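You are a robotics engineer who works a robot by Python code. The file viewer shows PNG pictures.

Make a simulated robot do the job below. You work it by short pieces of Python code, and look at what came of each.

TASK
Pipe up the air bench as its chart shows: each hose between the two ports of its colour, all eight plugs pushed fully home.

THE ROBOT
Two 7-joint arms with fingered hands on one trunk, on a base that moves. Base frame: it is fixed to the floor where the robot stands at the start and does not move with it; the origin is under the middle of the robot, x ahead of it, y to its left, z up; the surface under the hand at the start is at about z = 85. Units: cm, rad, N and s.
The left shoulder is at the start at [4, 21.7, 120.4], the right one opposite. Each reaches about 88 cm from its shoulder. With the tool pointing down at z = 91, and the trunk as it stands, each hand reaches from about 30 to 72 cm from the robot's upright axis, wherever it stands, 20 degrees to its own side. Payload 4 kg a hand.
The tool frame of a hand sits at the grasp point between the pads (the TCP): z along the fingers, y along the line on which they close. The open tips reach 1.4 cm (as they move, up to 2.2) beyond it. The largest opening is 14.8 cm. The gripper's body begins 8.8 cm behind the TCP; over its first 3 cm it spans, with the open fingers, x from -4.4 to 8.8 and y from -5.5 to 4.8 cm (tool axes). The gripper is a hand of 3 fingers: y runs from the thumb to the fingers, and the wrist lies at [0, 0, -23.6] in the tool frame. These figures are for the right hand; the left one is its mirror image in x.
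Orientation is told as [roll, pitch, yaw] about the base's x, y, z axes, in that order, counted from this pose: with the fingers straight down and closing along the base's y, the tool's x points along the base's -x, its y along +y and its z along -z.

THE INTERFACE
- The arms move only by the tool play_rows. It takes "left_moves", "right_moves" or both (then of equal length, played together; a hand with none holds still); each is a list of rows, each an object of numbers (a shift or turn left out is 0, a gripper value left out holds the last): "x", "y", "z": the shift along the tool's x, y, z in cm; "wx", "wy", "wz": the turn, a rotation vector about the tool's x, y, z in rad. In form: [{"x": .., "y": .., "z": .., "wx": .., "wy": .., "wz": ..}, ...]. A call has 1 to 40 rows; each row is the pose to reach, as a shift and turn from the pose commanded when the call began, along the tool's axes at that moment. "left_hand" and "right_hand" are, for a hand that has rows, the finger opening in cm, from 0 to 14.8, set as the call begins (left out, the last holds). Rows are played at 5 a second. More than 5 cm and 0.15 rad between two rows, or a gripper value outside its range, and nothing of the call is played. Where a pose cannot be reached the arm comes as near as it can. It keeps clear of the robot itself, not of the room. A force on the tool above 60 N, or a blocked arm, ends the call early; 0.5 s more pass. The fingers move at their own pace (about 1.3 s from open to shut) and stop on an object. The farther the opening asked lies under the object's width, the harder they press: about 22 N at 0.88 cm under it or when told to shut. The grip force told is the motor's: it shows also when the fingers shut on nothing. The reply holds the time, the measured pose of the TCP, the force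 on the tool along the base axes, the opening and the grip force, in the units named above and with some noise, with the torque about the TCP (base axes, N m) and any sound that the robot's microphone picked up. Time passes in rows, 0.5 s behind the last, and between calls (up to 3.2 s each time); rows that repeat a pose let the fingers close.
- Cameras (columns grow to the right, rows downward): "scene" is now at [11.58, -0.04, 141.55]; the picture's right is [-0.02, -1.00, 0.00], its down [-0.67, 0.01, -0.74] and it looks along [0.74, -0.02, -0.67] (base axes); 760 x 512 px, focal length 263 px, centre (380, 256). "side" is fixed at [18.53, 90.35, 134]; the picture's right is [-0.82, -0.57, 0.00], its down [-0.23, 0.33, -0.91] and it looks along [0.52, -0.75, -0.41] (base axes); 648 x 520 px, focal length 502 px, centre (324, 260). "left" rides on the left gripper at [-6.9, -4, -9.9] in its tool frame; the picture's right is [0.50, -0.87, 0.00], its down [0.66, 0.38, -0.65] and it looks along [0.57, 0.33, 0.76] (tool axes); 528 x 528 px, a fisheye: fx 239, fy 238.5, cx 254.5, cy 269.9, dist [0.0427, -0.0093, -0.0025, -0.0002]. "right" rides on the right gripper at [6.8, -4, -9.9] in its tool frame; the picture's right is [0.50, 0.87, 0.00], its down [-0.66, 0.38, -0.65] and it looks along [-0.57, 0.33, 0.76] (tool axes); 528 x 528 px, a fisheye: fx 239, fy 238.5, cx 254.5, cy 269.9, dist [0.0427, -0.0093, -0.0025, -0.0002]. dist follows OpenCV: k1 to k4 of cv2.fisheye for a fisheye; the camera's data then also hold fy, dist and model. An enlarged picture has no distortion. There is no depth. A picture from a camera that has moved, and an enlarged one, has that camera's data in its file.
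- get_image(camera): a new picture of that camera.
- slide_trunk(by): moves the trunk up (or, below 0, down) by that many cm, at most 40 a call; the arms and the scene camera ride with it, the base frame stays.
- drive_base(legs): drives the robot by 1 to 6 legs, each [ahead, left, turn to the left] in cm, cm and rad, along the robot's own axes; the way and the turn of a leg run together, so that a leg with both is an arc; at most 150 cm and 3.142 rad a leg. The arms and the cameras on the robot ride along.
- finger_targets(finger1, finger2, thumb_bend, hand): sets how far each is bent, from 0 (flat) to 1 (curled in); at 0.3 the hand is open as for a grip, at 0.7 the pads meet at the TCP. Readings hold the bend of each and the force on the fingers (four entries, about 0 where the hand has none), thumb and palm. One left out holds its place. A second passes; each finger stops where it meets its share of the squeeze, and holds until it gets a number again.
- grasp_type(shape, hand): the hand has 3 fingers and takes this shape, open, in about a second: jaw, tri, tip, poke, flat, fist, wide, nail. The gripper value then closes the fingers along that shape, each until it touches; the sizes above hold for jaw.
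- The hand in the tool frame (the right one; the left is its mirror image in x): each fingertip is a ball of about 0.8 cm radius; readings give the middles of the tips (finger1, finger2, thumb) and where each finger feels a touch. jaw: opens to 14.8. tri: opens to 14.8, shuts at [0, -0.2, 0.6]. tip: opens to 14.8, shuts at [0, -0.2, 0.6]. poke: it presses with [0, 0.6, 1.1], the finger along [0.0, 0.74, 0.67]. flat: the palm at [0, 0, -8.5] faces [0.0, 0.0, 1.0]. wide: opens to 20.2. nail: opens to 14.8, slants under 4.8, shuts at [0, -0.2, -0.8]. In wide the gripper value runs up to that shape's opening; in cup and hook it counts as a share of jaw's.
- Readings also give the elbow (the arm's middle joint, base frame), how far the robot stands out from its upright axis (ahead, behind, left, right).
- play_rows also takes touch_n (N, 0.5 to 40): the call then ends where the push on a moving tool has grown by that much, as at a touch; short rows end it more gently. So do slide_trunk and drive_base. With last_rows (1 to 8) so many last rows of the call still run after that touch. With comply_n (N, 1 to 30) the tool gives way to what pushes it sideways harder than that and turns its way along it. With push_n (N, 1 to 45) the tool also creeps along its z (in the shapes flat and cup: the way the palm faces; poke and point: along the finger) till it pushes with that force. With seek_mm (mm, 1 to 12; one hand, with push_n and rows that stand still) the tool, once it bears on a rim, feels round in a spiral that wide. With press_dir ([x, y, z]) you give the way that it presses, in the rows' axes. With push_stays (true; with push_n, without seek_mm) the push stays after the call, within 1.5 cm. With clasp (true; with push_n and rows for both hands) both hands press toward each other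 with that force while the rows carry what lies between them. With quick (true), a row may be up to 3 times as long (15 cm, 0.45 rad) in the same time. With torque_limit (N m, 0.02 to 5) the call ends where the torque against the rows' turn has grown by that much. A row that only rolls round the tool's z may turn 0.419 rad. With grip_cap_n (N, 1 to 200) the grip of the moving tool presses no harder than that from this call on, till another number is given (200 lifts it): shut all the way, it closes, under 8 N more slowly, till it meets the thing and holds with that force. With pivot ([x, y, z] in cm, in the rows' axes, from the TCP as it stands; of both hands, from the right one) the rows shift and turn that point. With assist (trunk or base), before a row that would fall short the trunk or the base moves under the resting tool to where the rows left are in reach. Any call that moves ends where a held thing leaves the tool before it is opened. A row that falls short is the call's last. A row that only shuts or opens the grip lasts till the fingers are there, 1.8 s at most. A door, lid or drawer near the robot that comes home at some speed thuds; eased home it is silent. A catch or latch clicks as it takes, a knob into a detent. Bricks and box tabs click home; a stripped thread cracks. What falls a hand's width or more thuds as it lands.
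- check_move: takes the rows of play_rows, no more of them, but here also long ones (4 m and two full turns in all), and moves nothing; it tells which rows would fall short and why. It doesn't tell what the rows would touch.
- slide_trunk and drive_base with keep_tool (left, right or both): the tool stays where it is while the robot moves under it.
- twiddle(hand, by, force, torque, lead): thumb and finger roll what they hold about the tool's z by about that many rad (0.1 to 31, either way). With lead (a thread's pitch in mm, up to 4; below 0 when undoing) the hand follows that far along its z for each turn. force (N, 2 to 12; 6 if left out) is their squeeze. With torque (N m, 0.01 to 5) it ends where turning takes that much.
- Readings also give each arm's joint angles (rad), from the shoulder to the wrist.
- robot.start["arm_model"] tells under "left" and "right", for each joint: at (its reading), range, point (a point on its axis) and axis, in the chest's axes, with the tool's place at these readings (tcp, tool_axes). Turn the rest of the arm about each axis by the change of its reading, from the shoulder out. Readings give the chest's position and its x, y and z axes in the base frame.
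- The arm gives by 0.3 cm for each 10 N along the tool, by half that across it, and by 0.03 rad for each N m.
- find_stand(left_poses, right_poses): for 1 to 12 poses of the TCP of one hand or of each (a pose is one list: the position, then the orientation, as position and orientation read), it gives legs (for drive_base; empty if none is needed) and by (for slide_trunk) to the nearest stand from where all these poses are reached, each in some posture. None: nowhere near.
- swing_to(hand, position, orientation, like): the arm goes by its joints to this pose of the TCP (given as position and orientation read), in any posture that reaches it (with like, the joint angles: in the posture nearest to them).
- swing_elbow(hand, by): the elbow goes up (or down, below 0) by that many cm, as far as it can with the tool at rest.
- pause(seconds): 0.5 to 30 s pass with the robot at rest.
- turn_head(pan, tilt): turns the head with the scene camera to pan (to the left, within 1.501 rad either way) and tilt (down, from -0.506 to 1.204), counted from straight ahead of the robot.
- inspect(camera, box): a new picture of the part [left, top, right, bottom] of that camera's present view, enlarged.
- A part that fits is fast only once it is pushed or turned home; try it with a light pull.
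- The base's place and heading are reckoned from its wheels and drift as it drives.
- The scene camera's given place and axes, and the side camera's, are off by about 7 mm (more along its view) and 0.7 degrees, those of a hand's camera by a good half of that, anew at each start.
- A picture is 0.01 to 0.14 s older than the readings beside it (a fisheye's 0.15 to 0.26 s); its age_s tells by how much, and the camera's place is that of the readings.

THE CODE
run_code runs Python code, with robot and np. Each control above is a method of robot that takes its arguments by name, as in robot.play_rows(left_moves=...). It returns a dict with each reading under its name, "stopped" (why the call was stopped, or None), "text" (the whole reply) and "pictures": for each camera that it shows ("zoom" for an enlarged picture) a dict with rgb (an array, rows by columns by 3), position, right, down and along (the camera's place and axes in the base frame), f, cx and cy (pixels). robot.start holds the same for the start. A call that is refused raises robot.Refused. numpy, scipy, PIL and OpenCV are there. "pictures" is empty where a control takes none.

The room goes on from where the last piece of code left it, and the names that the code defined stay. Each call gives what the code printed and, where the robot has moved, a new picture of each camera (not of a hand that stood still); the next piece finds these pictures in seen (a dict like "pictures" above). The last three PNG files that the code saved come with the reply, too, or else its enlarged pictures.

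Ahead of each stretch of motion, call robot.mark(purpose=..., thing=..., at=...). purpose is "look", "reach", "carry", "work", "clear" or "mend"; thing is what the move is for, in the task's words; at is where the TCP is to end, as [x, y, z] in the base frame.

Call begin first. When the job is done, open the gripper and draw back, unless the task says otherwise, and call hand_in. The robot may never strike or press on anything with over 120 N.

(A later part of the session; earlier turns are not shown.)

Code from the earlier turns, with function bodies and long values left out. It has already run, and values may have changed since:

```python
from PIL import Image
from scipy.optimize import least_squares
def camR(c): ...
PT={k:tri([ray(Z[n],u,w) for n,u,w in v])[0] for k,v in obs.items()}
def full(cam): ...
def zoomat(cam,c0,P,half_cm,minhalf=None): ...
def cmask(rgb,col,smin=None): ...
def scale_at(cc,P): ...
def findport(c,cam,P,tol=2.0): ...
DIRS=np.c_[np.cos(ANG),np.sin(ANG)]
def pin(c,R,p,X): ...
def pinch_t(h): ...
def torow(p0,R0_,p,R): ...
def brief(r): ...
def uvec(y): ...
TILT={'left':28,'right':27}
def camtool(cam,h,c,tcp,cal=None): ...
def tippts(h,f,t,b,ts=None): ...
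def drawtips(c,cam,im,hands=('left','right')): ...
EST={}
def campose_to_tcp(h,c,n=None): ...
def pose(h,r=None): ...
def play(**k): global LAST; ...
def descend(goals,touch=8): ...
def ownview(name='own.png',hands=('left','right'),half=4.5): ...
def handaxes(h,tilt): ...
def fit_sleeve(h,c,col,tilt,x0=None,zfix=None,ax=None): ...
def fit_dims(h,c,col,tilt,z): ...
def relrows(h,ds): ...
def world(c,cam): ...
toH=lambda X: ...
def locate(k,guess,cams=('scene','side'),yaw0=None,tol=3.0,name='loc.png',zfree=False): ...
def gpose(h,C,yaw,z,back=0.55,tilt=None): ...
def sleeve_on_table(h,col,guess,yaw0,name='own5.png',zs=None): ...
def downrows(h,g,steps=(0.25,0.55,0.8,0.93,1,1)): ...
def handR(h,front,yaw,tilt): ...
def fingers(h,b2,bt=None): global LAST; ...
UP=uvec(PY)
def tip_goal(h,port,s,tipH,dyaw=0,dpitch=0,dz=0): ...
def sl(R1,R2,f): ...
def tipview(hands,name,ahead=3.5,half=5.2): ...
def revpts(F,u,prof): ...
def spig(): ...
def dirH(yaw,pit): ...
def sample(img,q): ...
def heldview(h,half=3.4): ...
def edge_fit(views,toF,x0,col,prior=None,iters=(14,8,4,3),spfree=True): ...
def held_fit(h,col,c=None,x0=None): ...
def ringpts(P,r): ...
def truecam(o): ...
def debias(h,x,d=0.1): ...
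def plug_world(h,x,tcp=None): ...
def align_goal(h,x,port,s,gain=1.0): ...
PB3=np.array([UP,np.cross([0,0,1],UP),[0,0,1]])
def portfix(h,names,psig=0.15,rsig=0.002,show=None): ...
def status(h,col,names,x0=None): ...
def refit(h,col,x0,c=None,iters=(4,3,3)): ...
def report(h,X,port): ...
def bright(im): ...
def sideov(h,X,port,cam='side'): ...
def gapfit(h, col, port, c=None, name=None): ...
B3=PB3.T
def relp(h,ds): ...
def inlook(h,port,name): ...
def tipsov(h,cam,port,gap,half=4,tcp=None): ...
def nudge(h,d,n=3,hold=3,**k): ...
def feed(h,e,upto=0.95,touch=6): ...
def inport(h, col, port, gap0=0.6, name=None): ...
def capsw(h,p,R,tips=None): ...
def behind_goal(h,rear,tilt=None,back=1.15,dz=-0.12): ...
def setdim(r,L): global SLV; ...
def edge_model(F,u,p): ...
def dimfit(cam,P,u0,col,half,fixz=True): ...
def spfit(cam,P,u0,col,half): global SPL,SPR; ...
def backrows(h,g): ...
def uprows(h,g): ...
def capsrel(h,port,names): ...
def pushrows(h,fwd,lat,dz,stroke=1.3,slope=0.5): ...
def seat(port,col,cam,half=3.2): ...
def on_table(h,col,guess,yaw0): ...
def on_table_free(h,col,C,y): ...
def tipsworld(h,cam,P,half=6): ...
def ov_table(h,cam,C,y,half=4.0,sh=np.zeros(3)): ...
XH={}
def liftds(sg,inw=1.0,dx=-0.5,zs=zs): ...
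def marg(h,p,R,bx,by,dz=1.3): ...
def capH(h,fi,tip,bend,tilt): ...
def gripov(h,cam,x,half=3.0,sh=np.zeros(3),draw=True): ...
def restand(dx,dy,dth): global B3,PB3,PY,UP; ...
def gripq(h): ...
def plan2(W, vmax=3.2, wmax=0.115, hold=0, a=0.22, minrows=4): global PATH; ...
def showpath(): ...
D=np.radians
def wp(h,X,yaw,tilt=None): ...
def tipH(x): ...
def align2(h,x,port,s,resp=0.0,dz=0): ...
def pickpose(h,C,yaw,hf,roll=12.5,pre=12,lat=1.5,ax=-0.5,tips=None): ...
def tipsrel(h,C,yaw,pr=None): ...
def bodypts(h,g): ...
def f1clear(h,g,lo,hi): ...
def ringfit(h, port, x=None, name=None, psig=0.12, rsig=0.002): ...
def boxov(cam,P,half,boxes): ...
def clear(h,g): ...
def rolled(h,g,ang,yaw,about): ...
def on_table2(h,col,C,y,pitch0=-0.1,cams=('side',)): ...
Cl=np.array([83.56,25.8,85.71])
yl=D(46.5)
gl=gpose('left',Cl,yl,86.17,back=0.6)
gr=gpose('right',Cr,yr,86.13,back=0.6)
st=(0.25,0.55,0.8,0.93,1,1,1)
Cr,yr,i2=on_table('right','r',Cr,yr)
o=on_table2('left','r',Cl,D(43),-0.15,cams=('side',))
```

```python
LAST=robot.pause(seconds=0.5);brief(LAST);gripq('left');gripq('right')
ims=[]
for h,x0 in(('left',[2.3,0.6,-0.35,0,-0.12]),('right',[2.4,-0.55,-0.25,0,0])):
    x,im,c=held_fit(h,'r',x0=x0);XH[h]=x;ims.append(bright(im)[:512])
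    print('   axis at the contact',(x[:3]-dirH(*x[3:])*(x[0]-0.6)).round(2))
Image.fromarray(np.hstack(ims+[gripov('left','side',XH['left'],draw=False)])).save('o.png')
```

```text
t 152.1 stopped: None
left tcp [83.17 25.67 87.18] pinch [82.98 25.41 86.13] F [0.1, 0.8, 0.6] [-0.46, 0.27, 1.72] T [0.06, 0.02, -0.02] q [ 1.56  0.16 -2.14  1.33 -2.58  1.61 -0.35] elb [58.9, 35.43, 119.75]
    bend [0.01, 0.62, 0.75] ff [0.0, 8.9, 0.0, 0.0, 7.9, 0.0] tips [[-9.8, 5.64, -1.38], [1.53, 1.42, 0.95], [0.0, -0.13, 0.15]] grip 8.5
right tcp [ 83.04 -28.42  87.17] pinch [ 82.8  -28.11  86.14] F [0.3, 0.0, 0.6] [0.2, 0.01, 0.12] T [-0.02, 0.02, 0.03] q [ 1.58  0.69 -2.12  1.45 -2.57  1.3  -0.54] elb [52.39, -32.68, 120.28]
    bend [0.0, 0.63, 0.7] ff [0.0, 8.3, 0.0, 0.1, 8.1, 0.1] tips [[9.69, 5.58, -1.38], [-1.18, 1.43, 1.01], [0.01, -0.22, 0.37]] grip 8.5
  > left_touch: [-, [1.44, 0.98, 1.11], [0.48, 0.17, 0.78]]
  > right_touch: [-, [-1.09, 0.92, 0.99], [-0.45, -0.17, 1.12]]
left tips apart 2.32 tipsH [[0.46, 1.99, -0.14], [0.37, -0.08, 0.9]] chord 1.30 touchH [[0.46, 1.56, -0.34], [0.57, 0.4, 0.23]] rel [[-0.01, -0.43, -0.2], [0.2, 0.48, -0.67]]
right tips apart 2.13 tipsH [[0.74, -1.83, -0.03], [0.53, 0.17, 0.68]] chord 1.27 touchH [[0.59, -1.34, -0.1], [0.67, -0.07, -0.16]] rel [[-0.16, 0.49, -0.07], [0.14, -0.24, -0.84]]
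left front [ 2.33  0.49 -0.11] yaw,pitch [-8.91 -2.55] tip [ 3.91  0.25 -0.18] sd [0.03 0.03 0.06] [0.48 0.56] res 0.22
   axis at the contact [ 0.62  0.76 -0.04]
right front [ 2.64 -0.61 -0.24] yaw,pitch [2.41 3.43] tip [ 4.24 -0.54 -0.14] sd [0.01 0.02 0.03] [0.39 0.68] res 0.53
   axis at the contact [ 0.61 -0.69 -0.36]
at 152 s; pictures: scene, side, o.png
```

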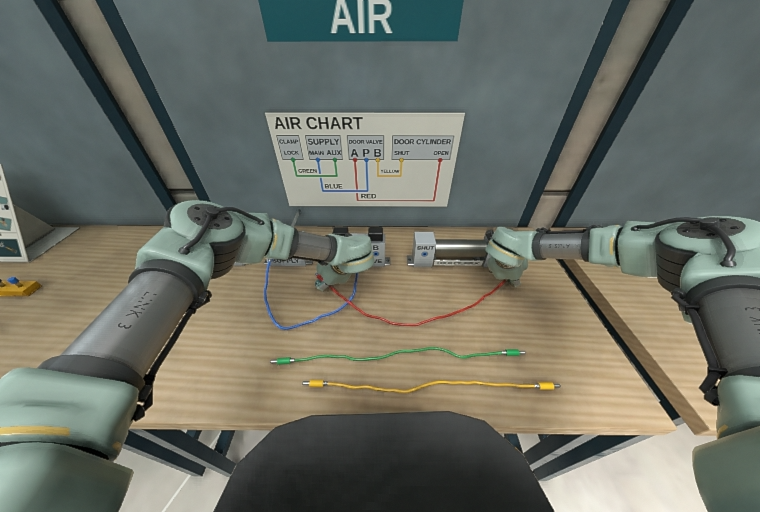

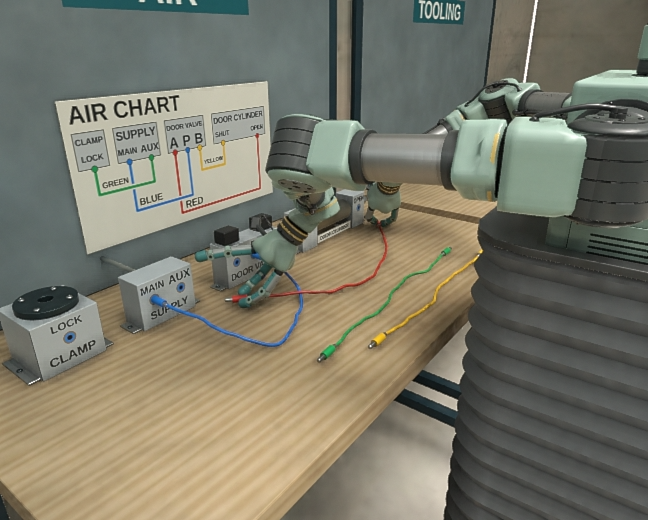

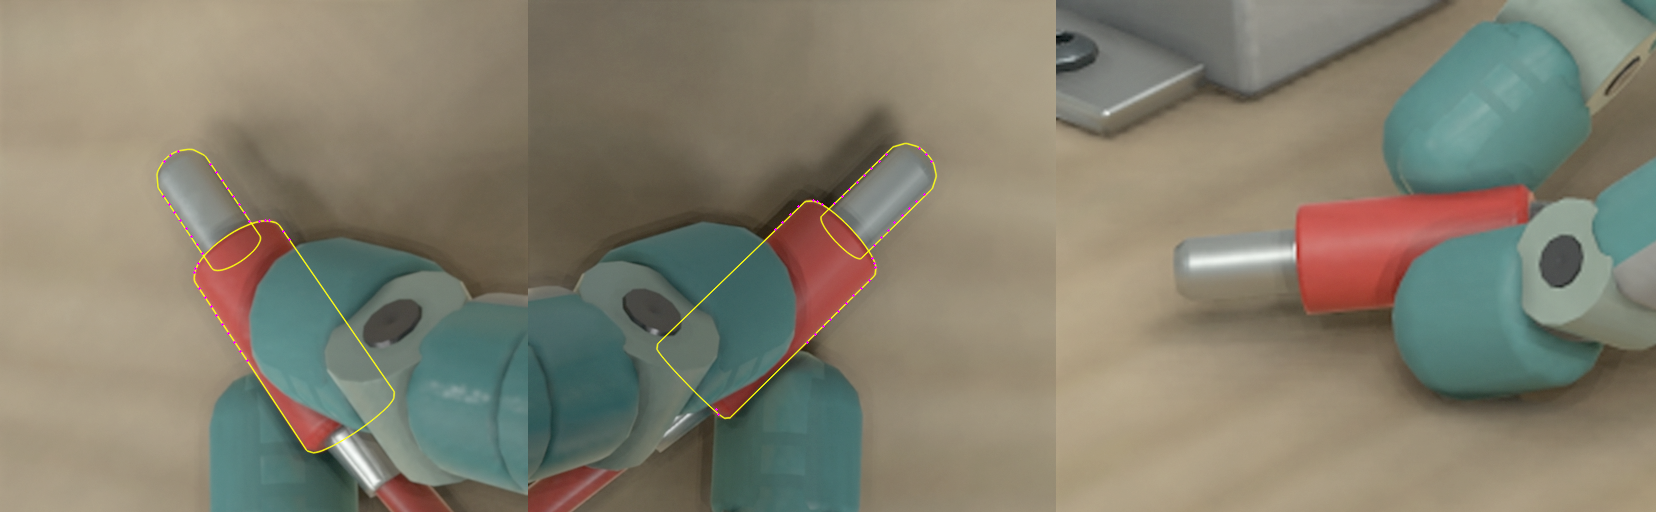

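```python
def seatrows(h,yaw,ang=11,dz=-0.14):
    p,R=pose(h);rows=[]
    for f in(0.35,0.7,1,1):
        q,R2=rolled(h,(p,R),ang*f,yaw,LAST[h+'_fingertips'][1]);rows.append(torow(p,R,q+[0,0,dz*f],R2))
    print(clear(h,(q,R2)));return rows
r=play(right_moves=seatrows('right',yr));gripq('right')
```

```text
{'f1': (0.4, 'open'), 'cam': (1.9, 'open'), 'palm': (3.7, 'open'), 'thumb': (2.9, 'open'), 'f2': (6.2, 'open')}
t 153.5 stopped: None
left tcp [83.18 25.65 87.19] pinch [82.99 25.39 86.14] F [0.7, -1.1, 0.8]  T [0.0, -0.02, -0.01] q [ 1.56  0.16 -2.14  1.33 -2.59  1.61 -0.35] elb [58.9, 35.43, 119.75]
    bend [0.01, 0.68, 0.7] ff [0.0, 4.5, 0.0, 0.0, 4.3, 0.0] tips [[-9.8, 5.64, -1.38], [0.8, 0.74, 0.67], [0.01, -0.79, 0.56]] grip 4.1
right tcp [ 83.12 -28.32  86.86] pinch [ 82.74 -28.14  85.84] F [0.9, -0.6, 3.2]  T [0.0, 0.0, -0.01] q [ 1.59  0.57 -2.19  1.31 -2.48  1.4  -0.71] elb [55.11, -28.93, 120.97]
    bend [0.0, 0.63, 0.71] ff [0.1, 9.4, 0.0, 0.0, 10.3, 0.1] tips [[9.69, 5.58, -1.38], [-1.3, 1.3, 0.88], [0.04, -0.12, 0.27]] grip 10.1
  > left_touch: [-, [0.82, 0.32, 1.25], [0.36, -0.61, 1.08]]
  > right_touch: [-, [-1.14, 0.97, 1.07], [-0.46, -0.06, 1.12]]
  > right joints allow a turn about the tool's z of: [4.014, -2.443]
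right tips apart 2.05 tipsH [[0.53, -1.78, -0.02], [0.53, 0.1, 0.8]] chord 1.24 touchH [[0.62, -1.4, -0.18], [0.71, -0.17, -0.13]] rel [[0.09, 0.37, -0.16], [0.17, -0.27, -0.93]]
at 154 s; pictures: scene, right, left, side
```

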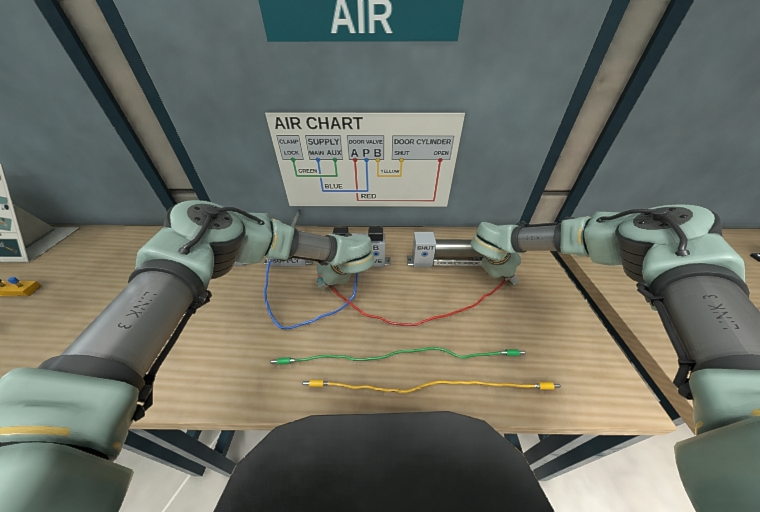

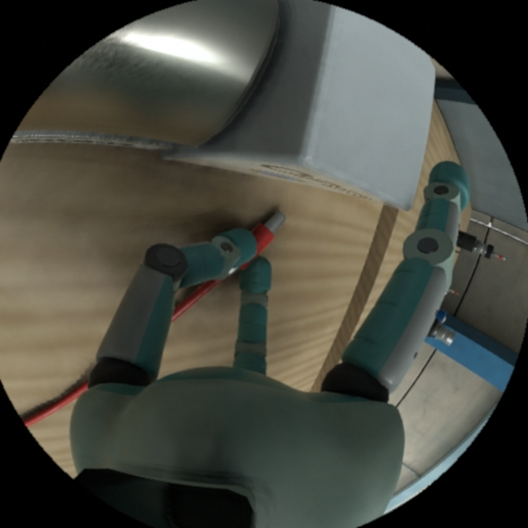

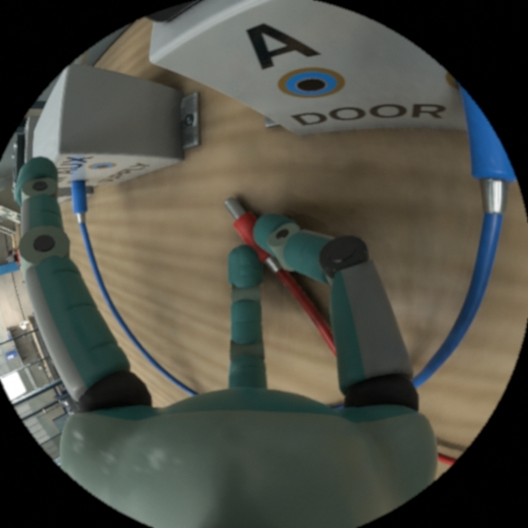

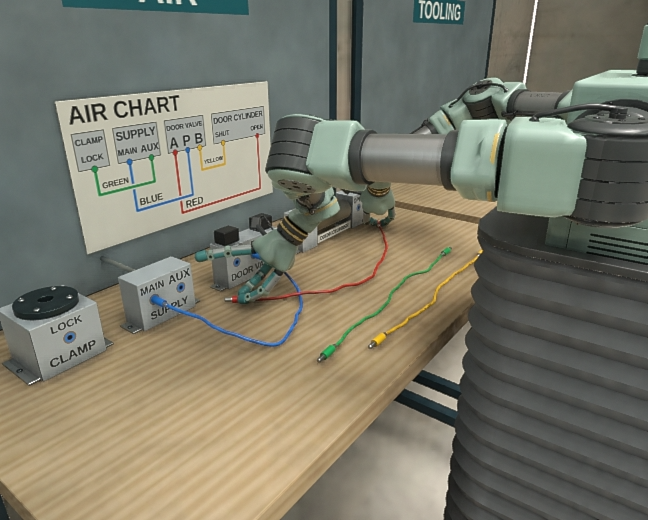

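```python
gripq('left')
ims=[]
for h,x0 in(('left',[2.3,0.2,-0.4,0,-0.05]),('right',XH['right'])):
    x,im,c=held_fit(h,'r',x0=x0);ims.append(bright(im)[:512])
    print('   axis at the contact',(x[:3]-dirH(*x[3:])*(x[0]-0.6)).round(2))
    if h=='left': xl=x
    else: XH[h]=x
Image.fromarray(np.hstack(ims+[gripov('left','side',xl,draw=False)])).save('o.png')
```

```text
left tips apart 1.73 tipsH [[0.51, 1.05, 0.3], [0.37, -0.67, 0.39]] chord 1.05 touchH [[0.7, 0.68, -0.28], [0.54, -0.35, -0.16]] rel [[0.2, -0.37, -0.58], [0.17, 0.31, -0.55]]
left front [ 2.42 -0.55 -0.92] yaw,pitch [-10.23   2.4 ] tip [ 3.99 -0.83 -0.85] sd [0.05 0.04 0.1 ] [0.42 1.  ] res 0.35
   axis at the contact [ 0.63 -0.22 -1.  ]
right front [ 2.66 -0.62 -0.26] yaw,pitch [2.61 1.62] tip [ 4.26 -0.55 -0.22] sd [0.02 0.02 0.04] [0.41 0.67] res 0.25
   axis at the contact [ 0.6  -0.72 -0.32]
at 155 s; pictures: o.png
```

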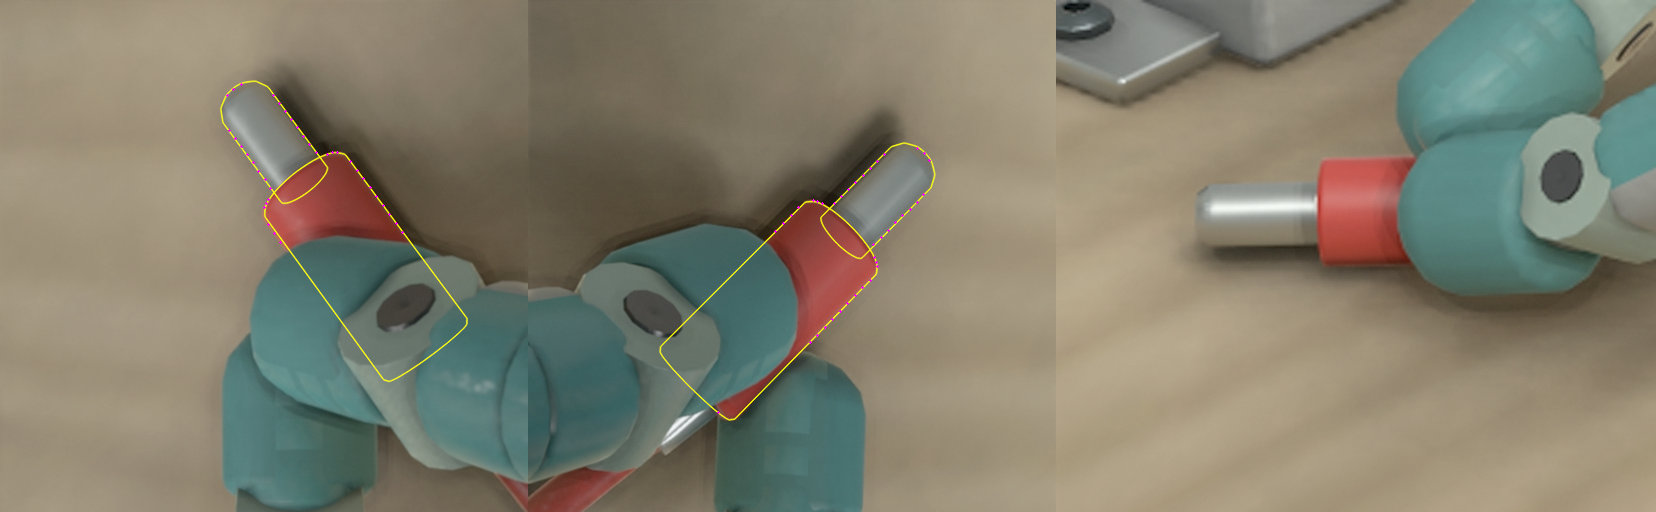

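```python
h='right';x=XH[h];portfix(h,['OPEN']) if False else None
EST[h]=campose_to_tcp(h,full(h));p,R=pose(h)
g=tip_goal(h,PT['OPEN'],1.6,tipH(x),dyaw=x[3],dpitch=x[4]+D(2));pn=p+R@pinch_t(h);gn=g[0]+g[1]@pinch_t(h);print(pn,gn)
W={h:[wp(h,pn+[-0.3,0.1,1.5],-45),wp(h,[81.7,-27.0,89.4],-27,34),g]}
mv=plan2(W,vmax=1.5,wmax=0.085,hold=2);showpath();print([min(v[0] for v in clear(h,q).values()) for q in PATH[h]]);print(robot.check_move(**mv)['text'][:40])
robot.mark(purpose='carry',thing='red plug to DOOR CYLINDER OPEN',at=[float(v) for v in g[0]])
r=play(**mv);gripq('right')
```

```text
[ 82.82 -28.15  85.84] [ 81.87 -25.53  90.93]
0 {'right': ([82.8, -28.1, 86.0], -41.0)} 
1 {'right': ([82.7, -28.1, 86.3], -43.0)} 
2 {'right': ([82.6, -28.1, 86.9], -46.0)} 
3 {'right': ([82.3, -27.9, 87.9], -44.0)} 
4 {'right': ([82.0, -27.6, 88.5], -39.0)} 
5 {'right': ([81.8, -27.3, 88.9], -34.0)} 
6 {'right': ([81.7, -27.1, 89.3], -29.0)} 
7 {'right': ([81.7, -26.8, 89.7], -24.0)} 
8 {'right': ([81.7, -26.4, 90.1], -19.0)} 
9 {'right': ([81.7, -26.1, 90.5], -15.0)} 
10 {'right': ([81.8, -25.8, 90.7], -10.0)} 
11 {'right': ([81.8, -25.6, 90.9], -7.0)} 
12 {'right': ([81.9, -25.5, 90.9], -6.0)} 
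[0.8, 1.4, 2.3, 3.1, 3.0, 2.9, 2.9, 2.9, 3.0, 3.3, 3.5, 3.6, 3.7]
every row is in reach
right fingertips a
t 158.3 stopped: None
left tcp [83.24 25.86 87.46] pinch [83.05 25.6  86.41] F [-0.7, 2.3, 5.3] [-1.5, 0.69, 5.66] T [-0.01, -0.03, 0.03] q [ 1.57  0.16 -2.14  1.33 -2.59  1.61 -0.35] elb [58.88, 35.56, 119.95]
    bend [0.01, 0.68, 0.74] ff [0.1, 0.0, 0.0, 0.1, 8.9, 0.0] tips [[-9.8, 5.64, -1.38], [0.78, 0.61, 0.69], [0.01, -0.27, 0.27]] grip 4.4
right tcp [ 82.22 -25.6   91.86] pinch [ 81.76 -25.53  90.86] F [0.4, -0.8, -0.5] [-0.43, 0.04, -0.24] T [-0.01, -0.01, -0.02] q [ 1.71  0.9  -2.11  1.6  -2.25  0.88 -1.25] elb [47.31, -38.56, 123.69]
    bend [0.0, 0.63, 0.7] ff [0.0, 8.8, 0.0, 0.0, 8.8, 0.0] tips [[9.69, 5.58, -1.38], [-1.3, 1.3, 0.88], [0.0, -0.19, 0.32]] grip 8.8
  > left_touch: [-, -, [0.38, -0.65, 0.68]]
  > right_touch: [-, [-1.09, 0.89, 1.04], [-0.5, -0.06, 1.02]]
  > right joints allow a turn about the tool's z of: [4.887, -1.92]
right tips apart 2.06 tipsH [[0.53, -1.78, -0.02], [0.51, 0.14, 0.72]] chord 1.12 touchH [[0.6, -1.31, -0.15], [0.62, -0.2, -0.08]] rel [[0.08, 0.46, -0.13], [0.11, -0.34, -0.79]]
at 158 s; pictures: scene, right, side
```

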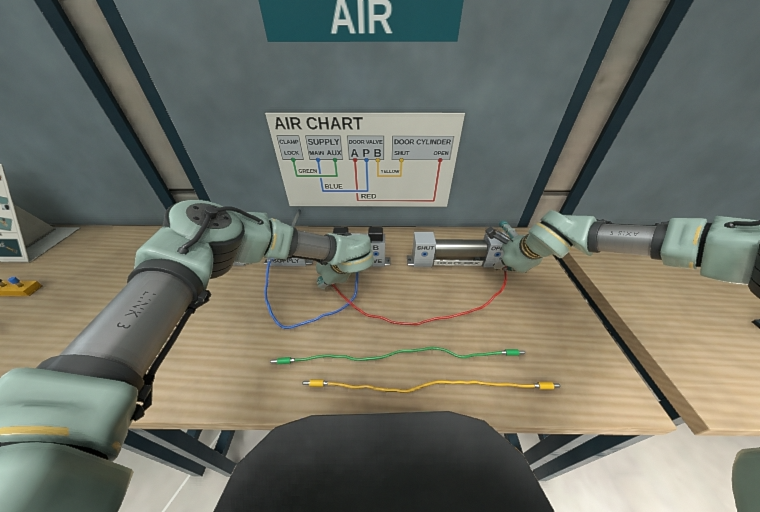

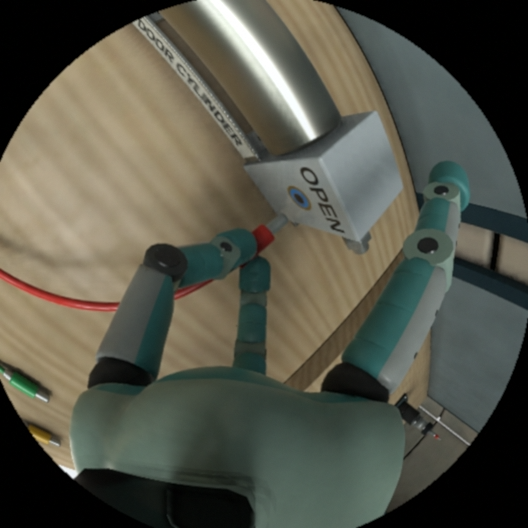

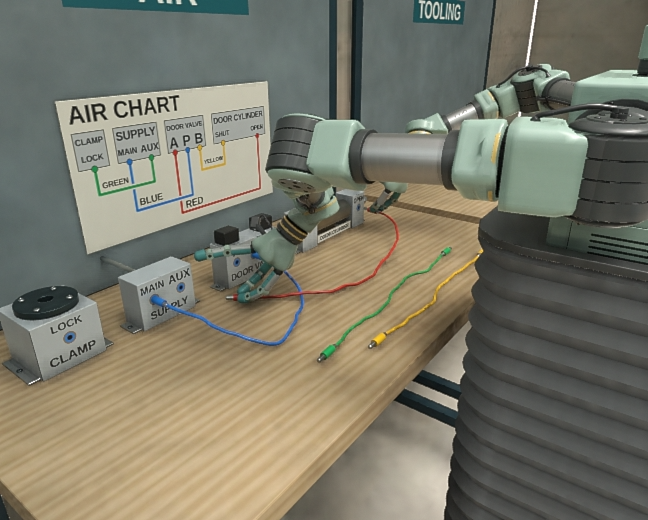

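```python
h='right';x,im,c=held_fit(h,'r',x0=XH[h]);XH[h]=x;print('   axis at the contact',(x[:3]-dirH(*x[3:])*(x[0]-0.6)).round(2))
portfix(h,['OPEN','SHUT']);e=report(h,x,'OPEN')
Image.fromarray(np.hstack([bright(im)[:512],bright(sideov(h,x,'OPEN'))[:512]])).save('o.png')
```

```text
right front [ 2.7  -0.76 -0.27] yaw,pitch [1.15 7.4 ] tip [ 4.29 -0.73 -0.06] sd [0.02 0.03 0.05] [0.44 0.7 ] res 0.18
   axis at the contact [ 0.62 -0.8  -0.54]
right ports ['OPEN'] pose fix [0.16 0.11 0.05] [ 0.14 -0.01  0.24] res 0.36
    right tip-port (along,left,up) [-1.57 -0.32 -0.02] dir [-1.66  3.65]
at 161 s; pictures: o.png
```

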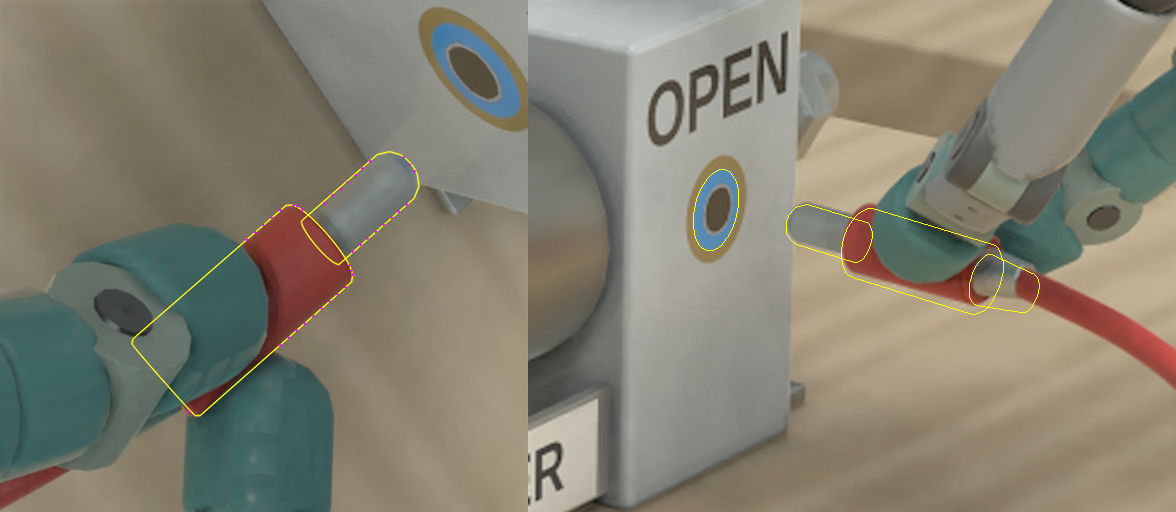

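```python
def fixedview(cam,port,P,half=3.5,others=()):
    c0=full(cam);sh=np.zeros(3)
    for k in (port,)+tuple(others):
        c=zoomat(cam,c0,PT[k],2.5,minhalf=10);b=findport(c,cam,PT[k],1.0) if c is not None else None
        if b is None: continue
        cc=world(c,cam);R=camR(cc);sup=(b[2]@DIRS.T).max(0)
        f=lambda v:(pin(cc,R,cc['position']+R[:,:2]@v,ringpts(PT[k],0.8))@DIRS.T).max(0)-sup
        s=least_squares(lambda v:f(v)[:8]-f(v)[8:],[0,0]);sz=np.abs(f(s.x)).max()/scale_at(cc,PT[k]);print('  ',cam,k,'shift',s.x.round(3),'worst',round(sz,3))
        if sz<0.06: sh=R[:,:2]@s.x;break
    c=zoomat(cam,c0,P,half,minhalf=10);cc=world(c,cam);return c,camR(cc),cc['position']+sh
def joint_fit(h,col,port,x0,cams=('side',),others=()):
    tp,tR=EST[h];A=handaxes(h,TILT[h]);c=heldview(h);p,R=camtool(h,h,c,None);vs=[(c,tR@R,tp+tR@p)]
    toF=lambda x:(tp+tR@(pinch_t(h)+A@x[:3]),tR@A@dirH(x[3],x[4]));x0=np.array(x0,float)
    for cam in cams: vs.append(fixedview(cam,port,toF(x0)[0]-UP*0.5,others=others))
    x,sd,res,ims=edge_fit(vs,toF,x0,col,lambda x:np.r_[(x[:3]-x0[:3])*3,(x[3:]-x0[3:])*10],iters=(7,5,3,3))
    print(h,'front',x[:3],'yaw,pitch',np.degrees(x[3:]),'res',round(res,2),'axis at contact',(x[:3]-dirH(*x[3:])*(x[0]-0.6)).round(2))
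    Image.fromarray(np.hstack([bright(i)[:512,:620] for i in ims])).save('o.png');return x
xj=joint_fit(h,'r','OPEN',x);e=report(h,xj,'OPEN')
```

```text
   side OPEN shift [-0.01  0.01] worst 0.009
right front [ 2.65 -0.7  -0.17] yaw,pitch [0.08 5.24] res 0.29 axis at contact [ 0.61 -0.7  -0.36]
    right tip-port (along,left,up) [-1.61 -0.29  0.02] dir [-2.73  1.5 ]
at 161 s; pictures: o.png
```

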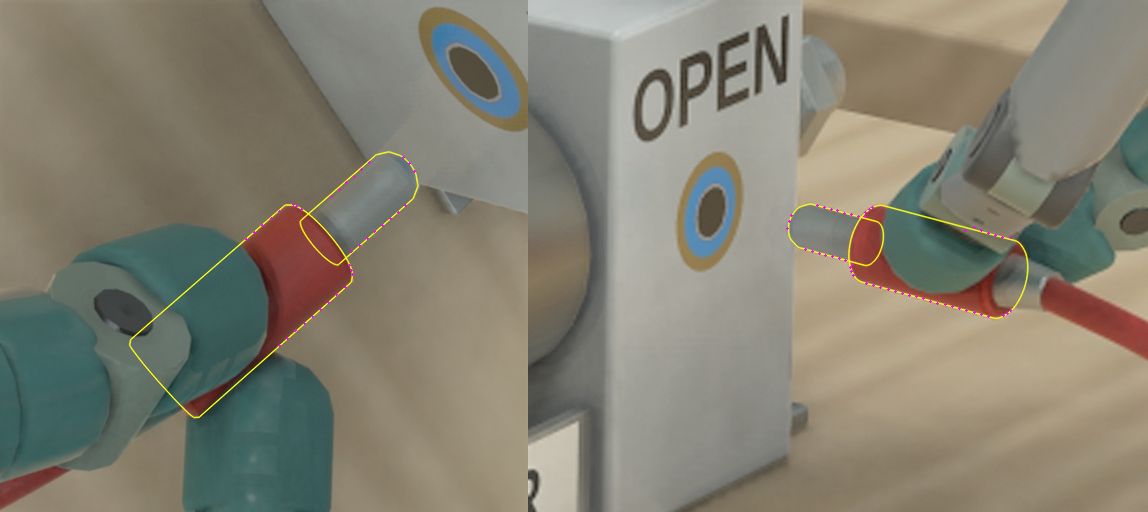

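```python
XH[h]=xj;g=align2(h,xj,PT['OPEN'],0.55);p,R=pose(h)
rows=[torow(p,R,p+B3@((PB3@(g[0]-p))*[f**1.5,f,f]),sl(R,g[1],f)) for f in(0.3,0.65,0.9,1,1,1)]
r=play(right_moves=rows);gripq(h)
```

```text
t 162.6 stopped: None
left tcp [83.14 25.7  87.45] pinch [82.95 25.44 86.4 ] F [-0.5, 1.2, 5.5] [-1.41, 0.83, 5.73] T [-0.06, -0.04, 0.02] q [ 1.57  0.16 -2.14  1.33 -2.58  1.61 -0.35] elb [58.97, 35.43, 119.73]
    bend [0.01, 0.69, 0.72] ff [0.0, 0.1, 0.0, 0.1, 0.0, 0.0] tips [[-9.8, 5.64, -1.38], [0.84, 0.46, 0.7], [0.08, -0.45, 0.42]] grip 0.1
right tcp [ 83.33 -25.59  91.72] pinch [ 82.84 -25.54  90.73] F [-0.5, -0.1, -0.9] [0.23, 0.14, -0.08] T [-0.01, -0.05, -0.04] q [ 1.71  0.87 -2.11  1.52 -2.12  0.85 -1.4 ] elb [48.01, -37.45, 123.81]
    bend [0.0, 0.63, 0.7] ff [0.0, 8.8, 0.0, 0.0, 8.6, 0.0] tips [[9.69, 5.58, -1.38], [-1.3, 1.3, 0.88], [0.0, -0.19, 0.32]] grip 8.5
  > right_touch: [-, [-1.08, 0.85, 0.96], [-0.45, -0.08, 1.18]]
  > right joints allow a turn about the tool's z of: [5.061, -1.745]
right tips apart 2.06 tipsH [[0.53, -1.78, -0.02], [0.51, 0.14, 0.72]] chord 1.14 touchH [[0.55, -1.27, -0.09], [0.74, -0.15, -0.18]] rel [[0.02, 0.5, -0.07], [0.23, -0.29, -0.9]]
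at 163 s; pictures: scene, right, side
```

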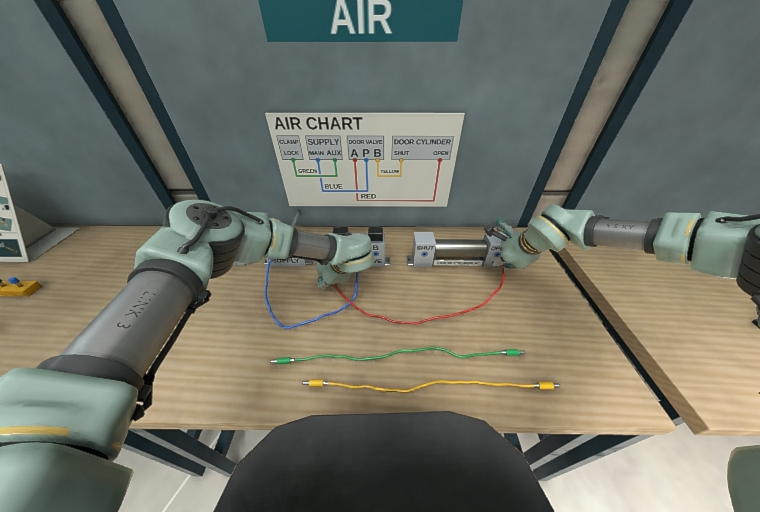

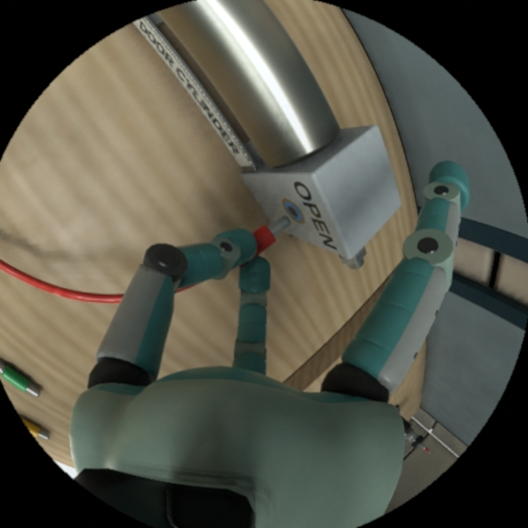

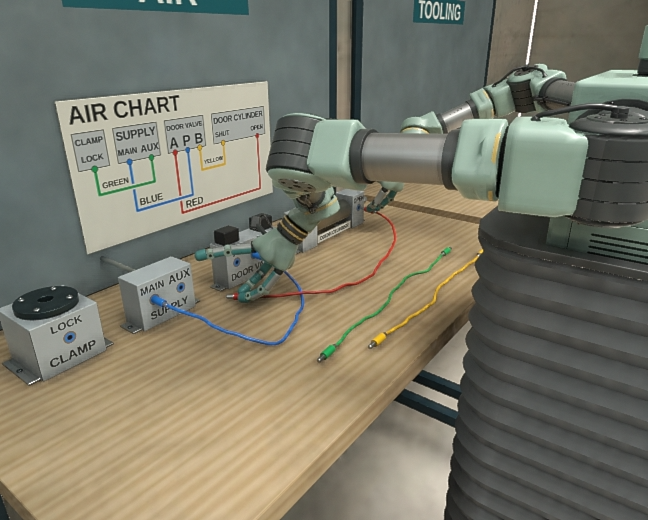

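```python
portfix(h,['OPEN']);report(h,XH[h],'OPEN');xj=joint_fit(h,'r','OPEN',XH[h]);e=report(h,xj,'OPEN')
```

```text
right ports ['OPEN'] pose fix [-0.03  0.06  0.13] [ 0.01  0.31 -0.06] res 0.33
    right tip-port (along,left,up) [-0.65  0.11 -0.02] dir [-0.08 -0.14]
   side OPEN shift [-0.02  0.01] worst 0.051
right front [ 2.74 -0.85 -0.17] yaw,pitch [-3.12  8.44] res 0.27 axis at contact [ 0.63 -0.74 -0.48]
    right tip-port (along,left,up) [-0.57 -0.13  0.06] dir [-3.23  3.07]
at 163 s; pictures: o.png
```

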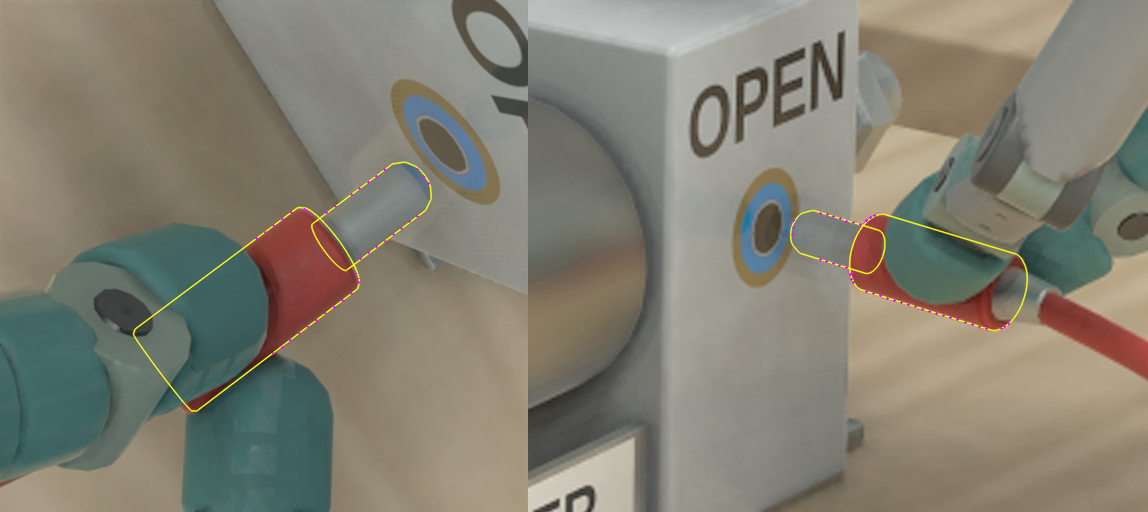

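```python
def feed2(h,x,port,depth=0.95,lead=(0,0),resp=0.0,hold=2):
    p,R=pose(h);T,u=plug_world(h,x);e=PB3@(T-PT[port]);R2=align2(h,x,PT[port],0,resp)[1];rows=[];s0=e[0]
    for s,f in[(s0*0.75,0.6),(s0*0.45,1),(s0*0.15,1)]+[(s,1) for s in np.linspace(0.12,depth,5)]:
        Rf=sl(R,R2,f);Tt=PT[port]+B3@[s,e[1]*(1-f)+lead[0]*f,e[2]*(1-f)+lead[1]*f];rows.append(torow(p,R,Tt-Rf@R.T@(T-p),Rf))
    return rows+[rows[-1]]*hold
XH[h]=xj
robot.mark(purpose='work',thing='red plug into DOOR CYLINDER OPEN',at=[float(v) for v in pose(h)[0]+UP*1.5])
r=play(right_moves=feed2(h,xj,'OPEN',0.95,lead=(0.04,-0.04)),touch_n=3);gripq(h)
```

```text
t 164.9 stopped: stopped in row 8 (right hand): the force on the tool changed by as much as was asked; the commanded pose now lies on the row's line, as far along as the tool got
left tcp [83.24 25.78 87.51] pinch [83.05 25.52 86.46] F [-0.8, 0.3, 2.6]  T [0.02, 0.02, 0.0] q [ 1.57  0.16 -2.14  1.33 -2.58  1.61 -0.35] elb [59.09, 35.79, 119.93]
    bend [0.01, 0.69, 0.72] ff [0.1, 0.1, 0.0, 0.1, 5.3, 0.0] tips [[-9.8, 5.64, -1.38], [0.84, 0.46, 0.7], [-0.02, -0.45, 0.41]] grip 2.3
right tcp [ 84.39 -25.52  91.8 ] pinch [ 83.85 -25.49  90.84] F [0.7, -0.2, 0.0]  T [0.0, -0.02, -0.02] q [ 1.7   0.83 -2.09  1.41 -1.94  0.86 -1.62] elb [49.15, -36.17, 123.47]
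    bend [0.0, 0.63, 0.7] ff [0.0, 8.7, 0.1, 0.0, 9.1, 0.1] tips [[9.69, 5.58, -1.38], [-1.42, 1.3, 1.0], [0.0, -0.19, 0.32]] grip 8.8
  > left_touch: [-, -, [0.46, -0.65, 0.82]]
  > right_touch: [-, [-1.11, 0.75, 1.05], [-0.51, -0.19, 1.24]]
  > right joints allow a turn about the tool's z of: [5.236, -1.396]
  > stopped in row 8 (right hand): the force on the tool changed by as much as was asked; the commanded pose now lies on the row's line, as far along as the tool got
right tips apart 2.17 tipsH [[0.51, -1.83, -0.18], [0.51, 0.14, 0.72]] chord 1.13 touchH [[0.54, -1.2, -0.21], [0.69, -0.08, -0.29]] rel [[0.02, 0.63, -0.02], [0.18, -0.22, -1.01]]
at 165 s; pictures: scene, right, side
```

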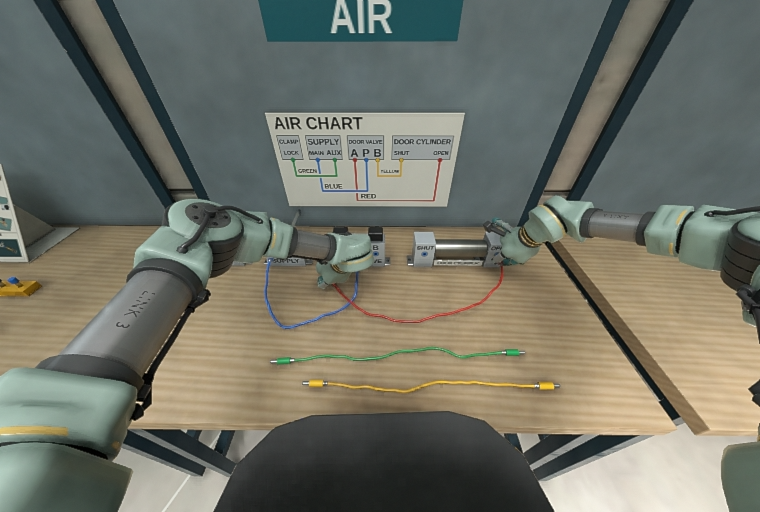

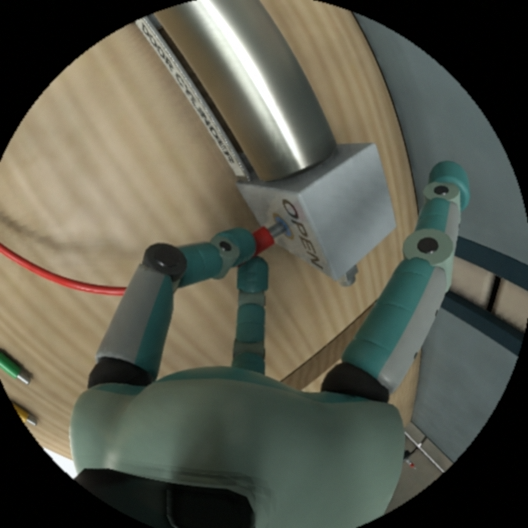

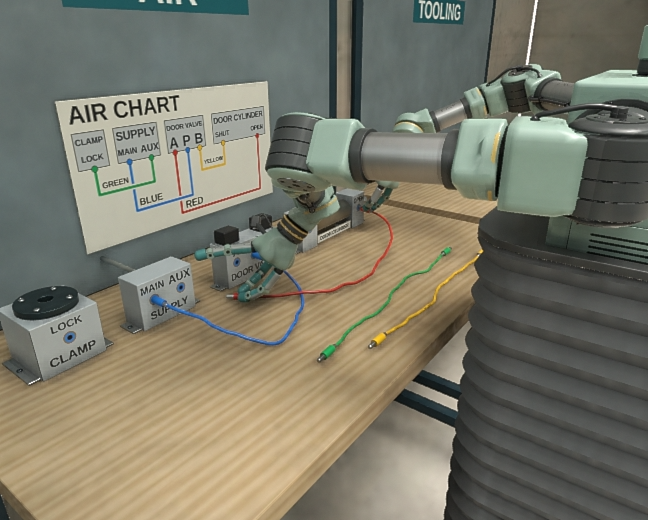

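```python
def portview(h,port,name='o.png',half=2.6,cams=('side',)):
    ims=[bright(zoomat(c,full(c),PT[port]-1.0*UP,half,minhalf=10)['rgb'])[:512,:620] for c in (h,)+tuple(cams)]
    Image.fromarray(np.hstack(ims)).save(name)
portview(h,'OPEN');EST[h]=campose_to_tcp(h,full(h));report(h,XH[h],'OPEN')
```

```text
right tip-port (along,left,up) [ 0.6   0.15 -0.3 ] dir [0.07 0.19]
at 165 s; pictures: o.png
```

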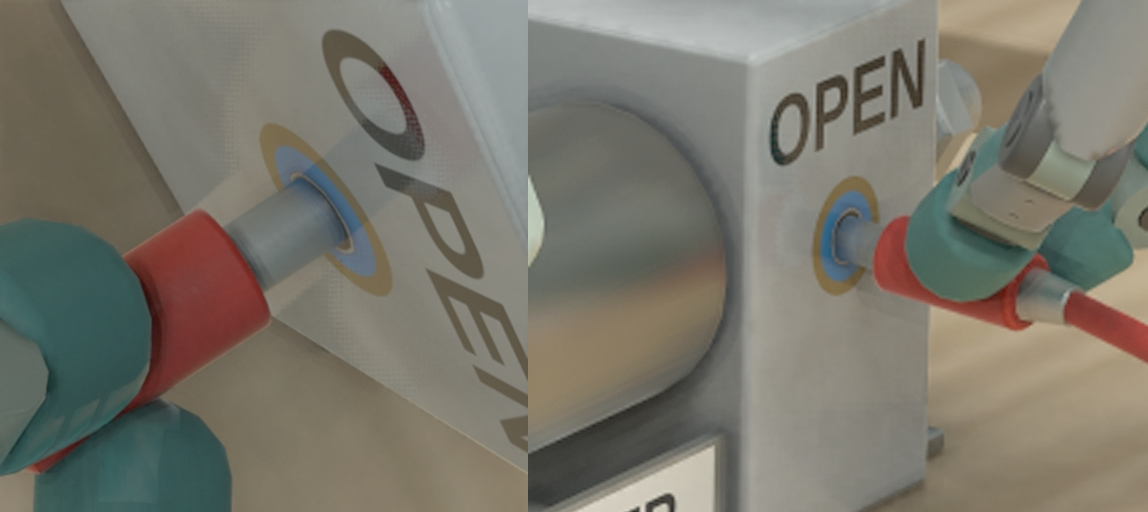

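```python
r=play(right_moves=relp(h,[[s,0,0.03] for s in(0.14,0.28,0.4,0.5,0.5,0.5)]),touch_n=4.5);gripq(h)
portview(h,'OPEN')
```

```text
t 166.3 stopped: stopped in row 4 (right hand): the force on the tool changed by as much as was asked; the commanded pose now lies on the row's line, as far along as the tool got
left tcp [83.21 25.83 87.53] pinch [83.02 25.57 86.48] F [-1.6, 0.0, 3.3]  T [0.02, 0.02, 0.01] q [ 1.57  0.17 -2.14  1.34 -2.58  1.61 -0.35] elb [59.06, 35.7, 120.05]
    bend [0.01, 0.69, 0.72] ff [0.2, 0.0, 0.1, 0.1, 4.9, 0.1] tips [[-9.8, 5.64, -1.38], [0.84, 0.46, 0.7], [-0.02, -0.54, 0.6]] grip 2.3
right tcp [ 84.52 -25.65  91.92] pinch [ 83.98 -25.62  90.96] F [-0.2, -0.3, -0.4]  T [-0.01, -0.04, -0.04] q [ 1.7   0.83 -2.09  1.4  -1.92  0.87 -1.64] elb [49.04, -36.5, 123.52]
    bend [0.0, 0.63, 0.7] ff [0.0, 8.8, 0.0, 0.1, 9.1, 0.1] tips [[9.69, 5.58, -1.38], [-1.4, 1.27, 0.96], [0.0, -0.19, 0.32]] grip 8.9
  > left_touch: [-, -, [0.38, -0.52, 0.9]]
  > right_touch: [-, [-1.08, 0.73, 0.93], [-0.51, -0.19, 1.15]]
  > right joints allow a turn about the tool's z of: [5.236, -1.396]
  > stopped in row 4 (right hand): the force on the tool changed by as much as was asked; the commanded pose now lies on the row's line, as far along as the tool got
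right tips apart 2.12 tipsH [[0.49, -1.8, -0.15], [0.51, 0.14, 0.72]] chord 1.10 touchH [[0.48, -1.17, -0.1], [0.64, -0.08, -0.22]] rel [[-0.01, 0.63, 0.05], [0.13, -0.22, -0.94]]
at 167 s; pictures: scene, side, o.png
```

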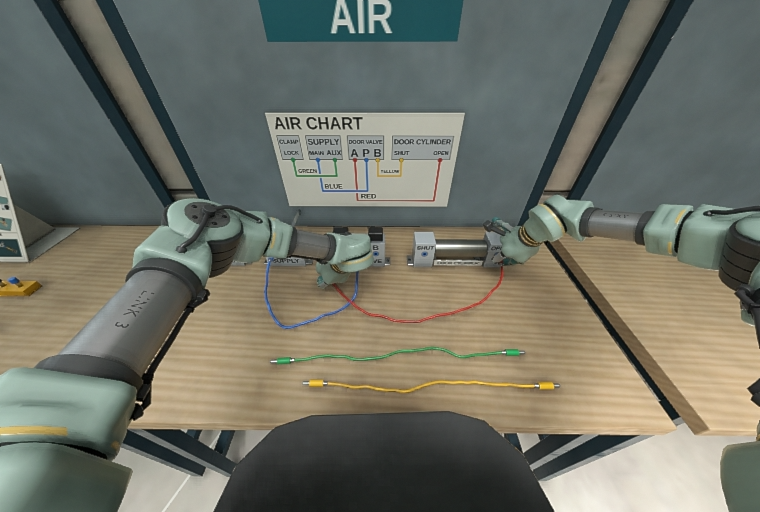

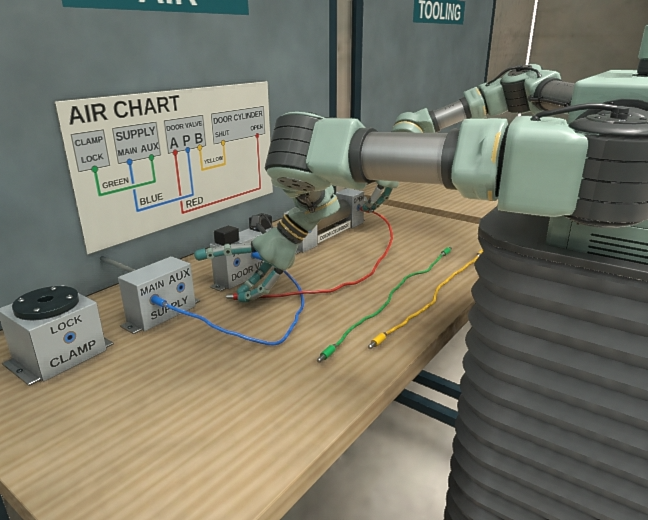

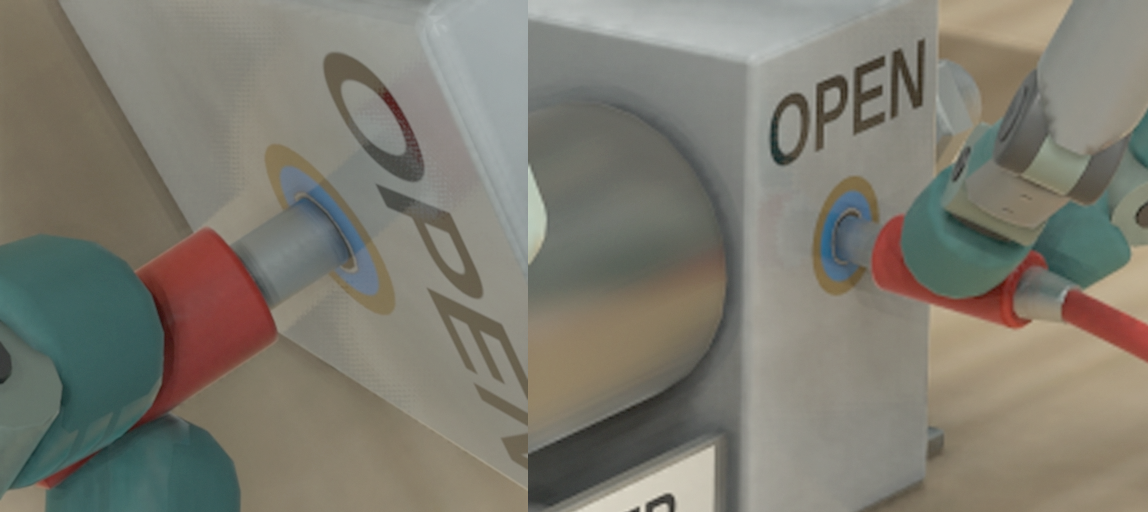

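```python
def gapnow(h,col,port,g0=0.8,cams=('side',)):
    out=[];ims=[]
    for cam in (h,)+tuple(cams):
        c=zoomat(cam,full(cam),PT[port]-1.6*UP,3.2,minhalf=10);cc=world(c,cam);v=(c,camR(cc),cc['position'])
        # the ring is partly hidden: take its blue outer edge
        m=cmask(c['rgb'],'b',60);uv=pin(cc,v[1],v[2],PT[port][None])[0];s=scale_at(cc,PT[port]);yy,xx=np.nonzero(m);k=np.hypot(xx-uv[0],yy-uv[1])<1.25*s
        sup=((np.c_[xx[k],yy[k]]+0.5)@DIRS.T).max(0);R=v[1]
        f=lambda w:(pin(cc,R,v[2]+R[:,:2]@w,ringpts(PT[port],0.8))@DIRS.T).max(0)-sup
        sol=least_squares(f,[0,0],loss='cauchy',f_scale=1.0);v=(c,R,v[2]+R[:,:2]@sol.x)
        toF=lambda x:(PT[port]-x[0]*(B3@dirH(x[1],x[2])),B3@dirH(x[1],x[2]))
        out.append(v)
    x,sd,res,ims=edge_fit(out,toF,[g0,0,0.02],col,lambda x:x[1:]*10,iters=(14,8,4,3),spfree=False)
    print(port,'gap %.2f yaw,pitch'%x[0],np.degrees(x[1:]),'res',round(res,2));Image.fromarray(np.hstack([bright(i)[:512,:620] for i in ims])).save('o.png');return x
gapnow(h,'r','OPEN')
```

```text
OPEN gap 1.11 yaw,pitch [-6.19  1.82] res 1.02
at 167 s; pictures: o.png
```

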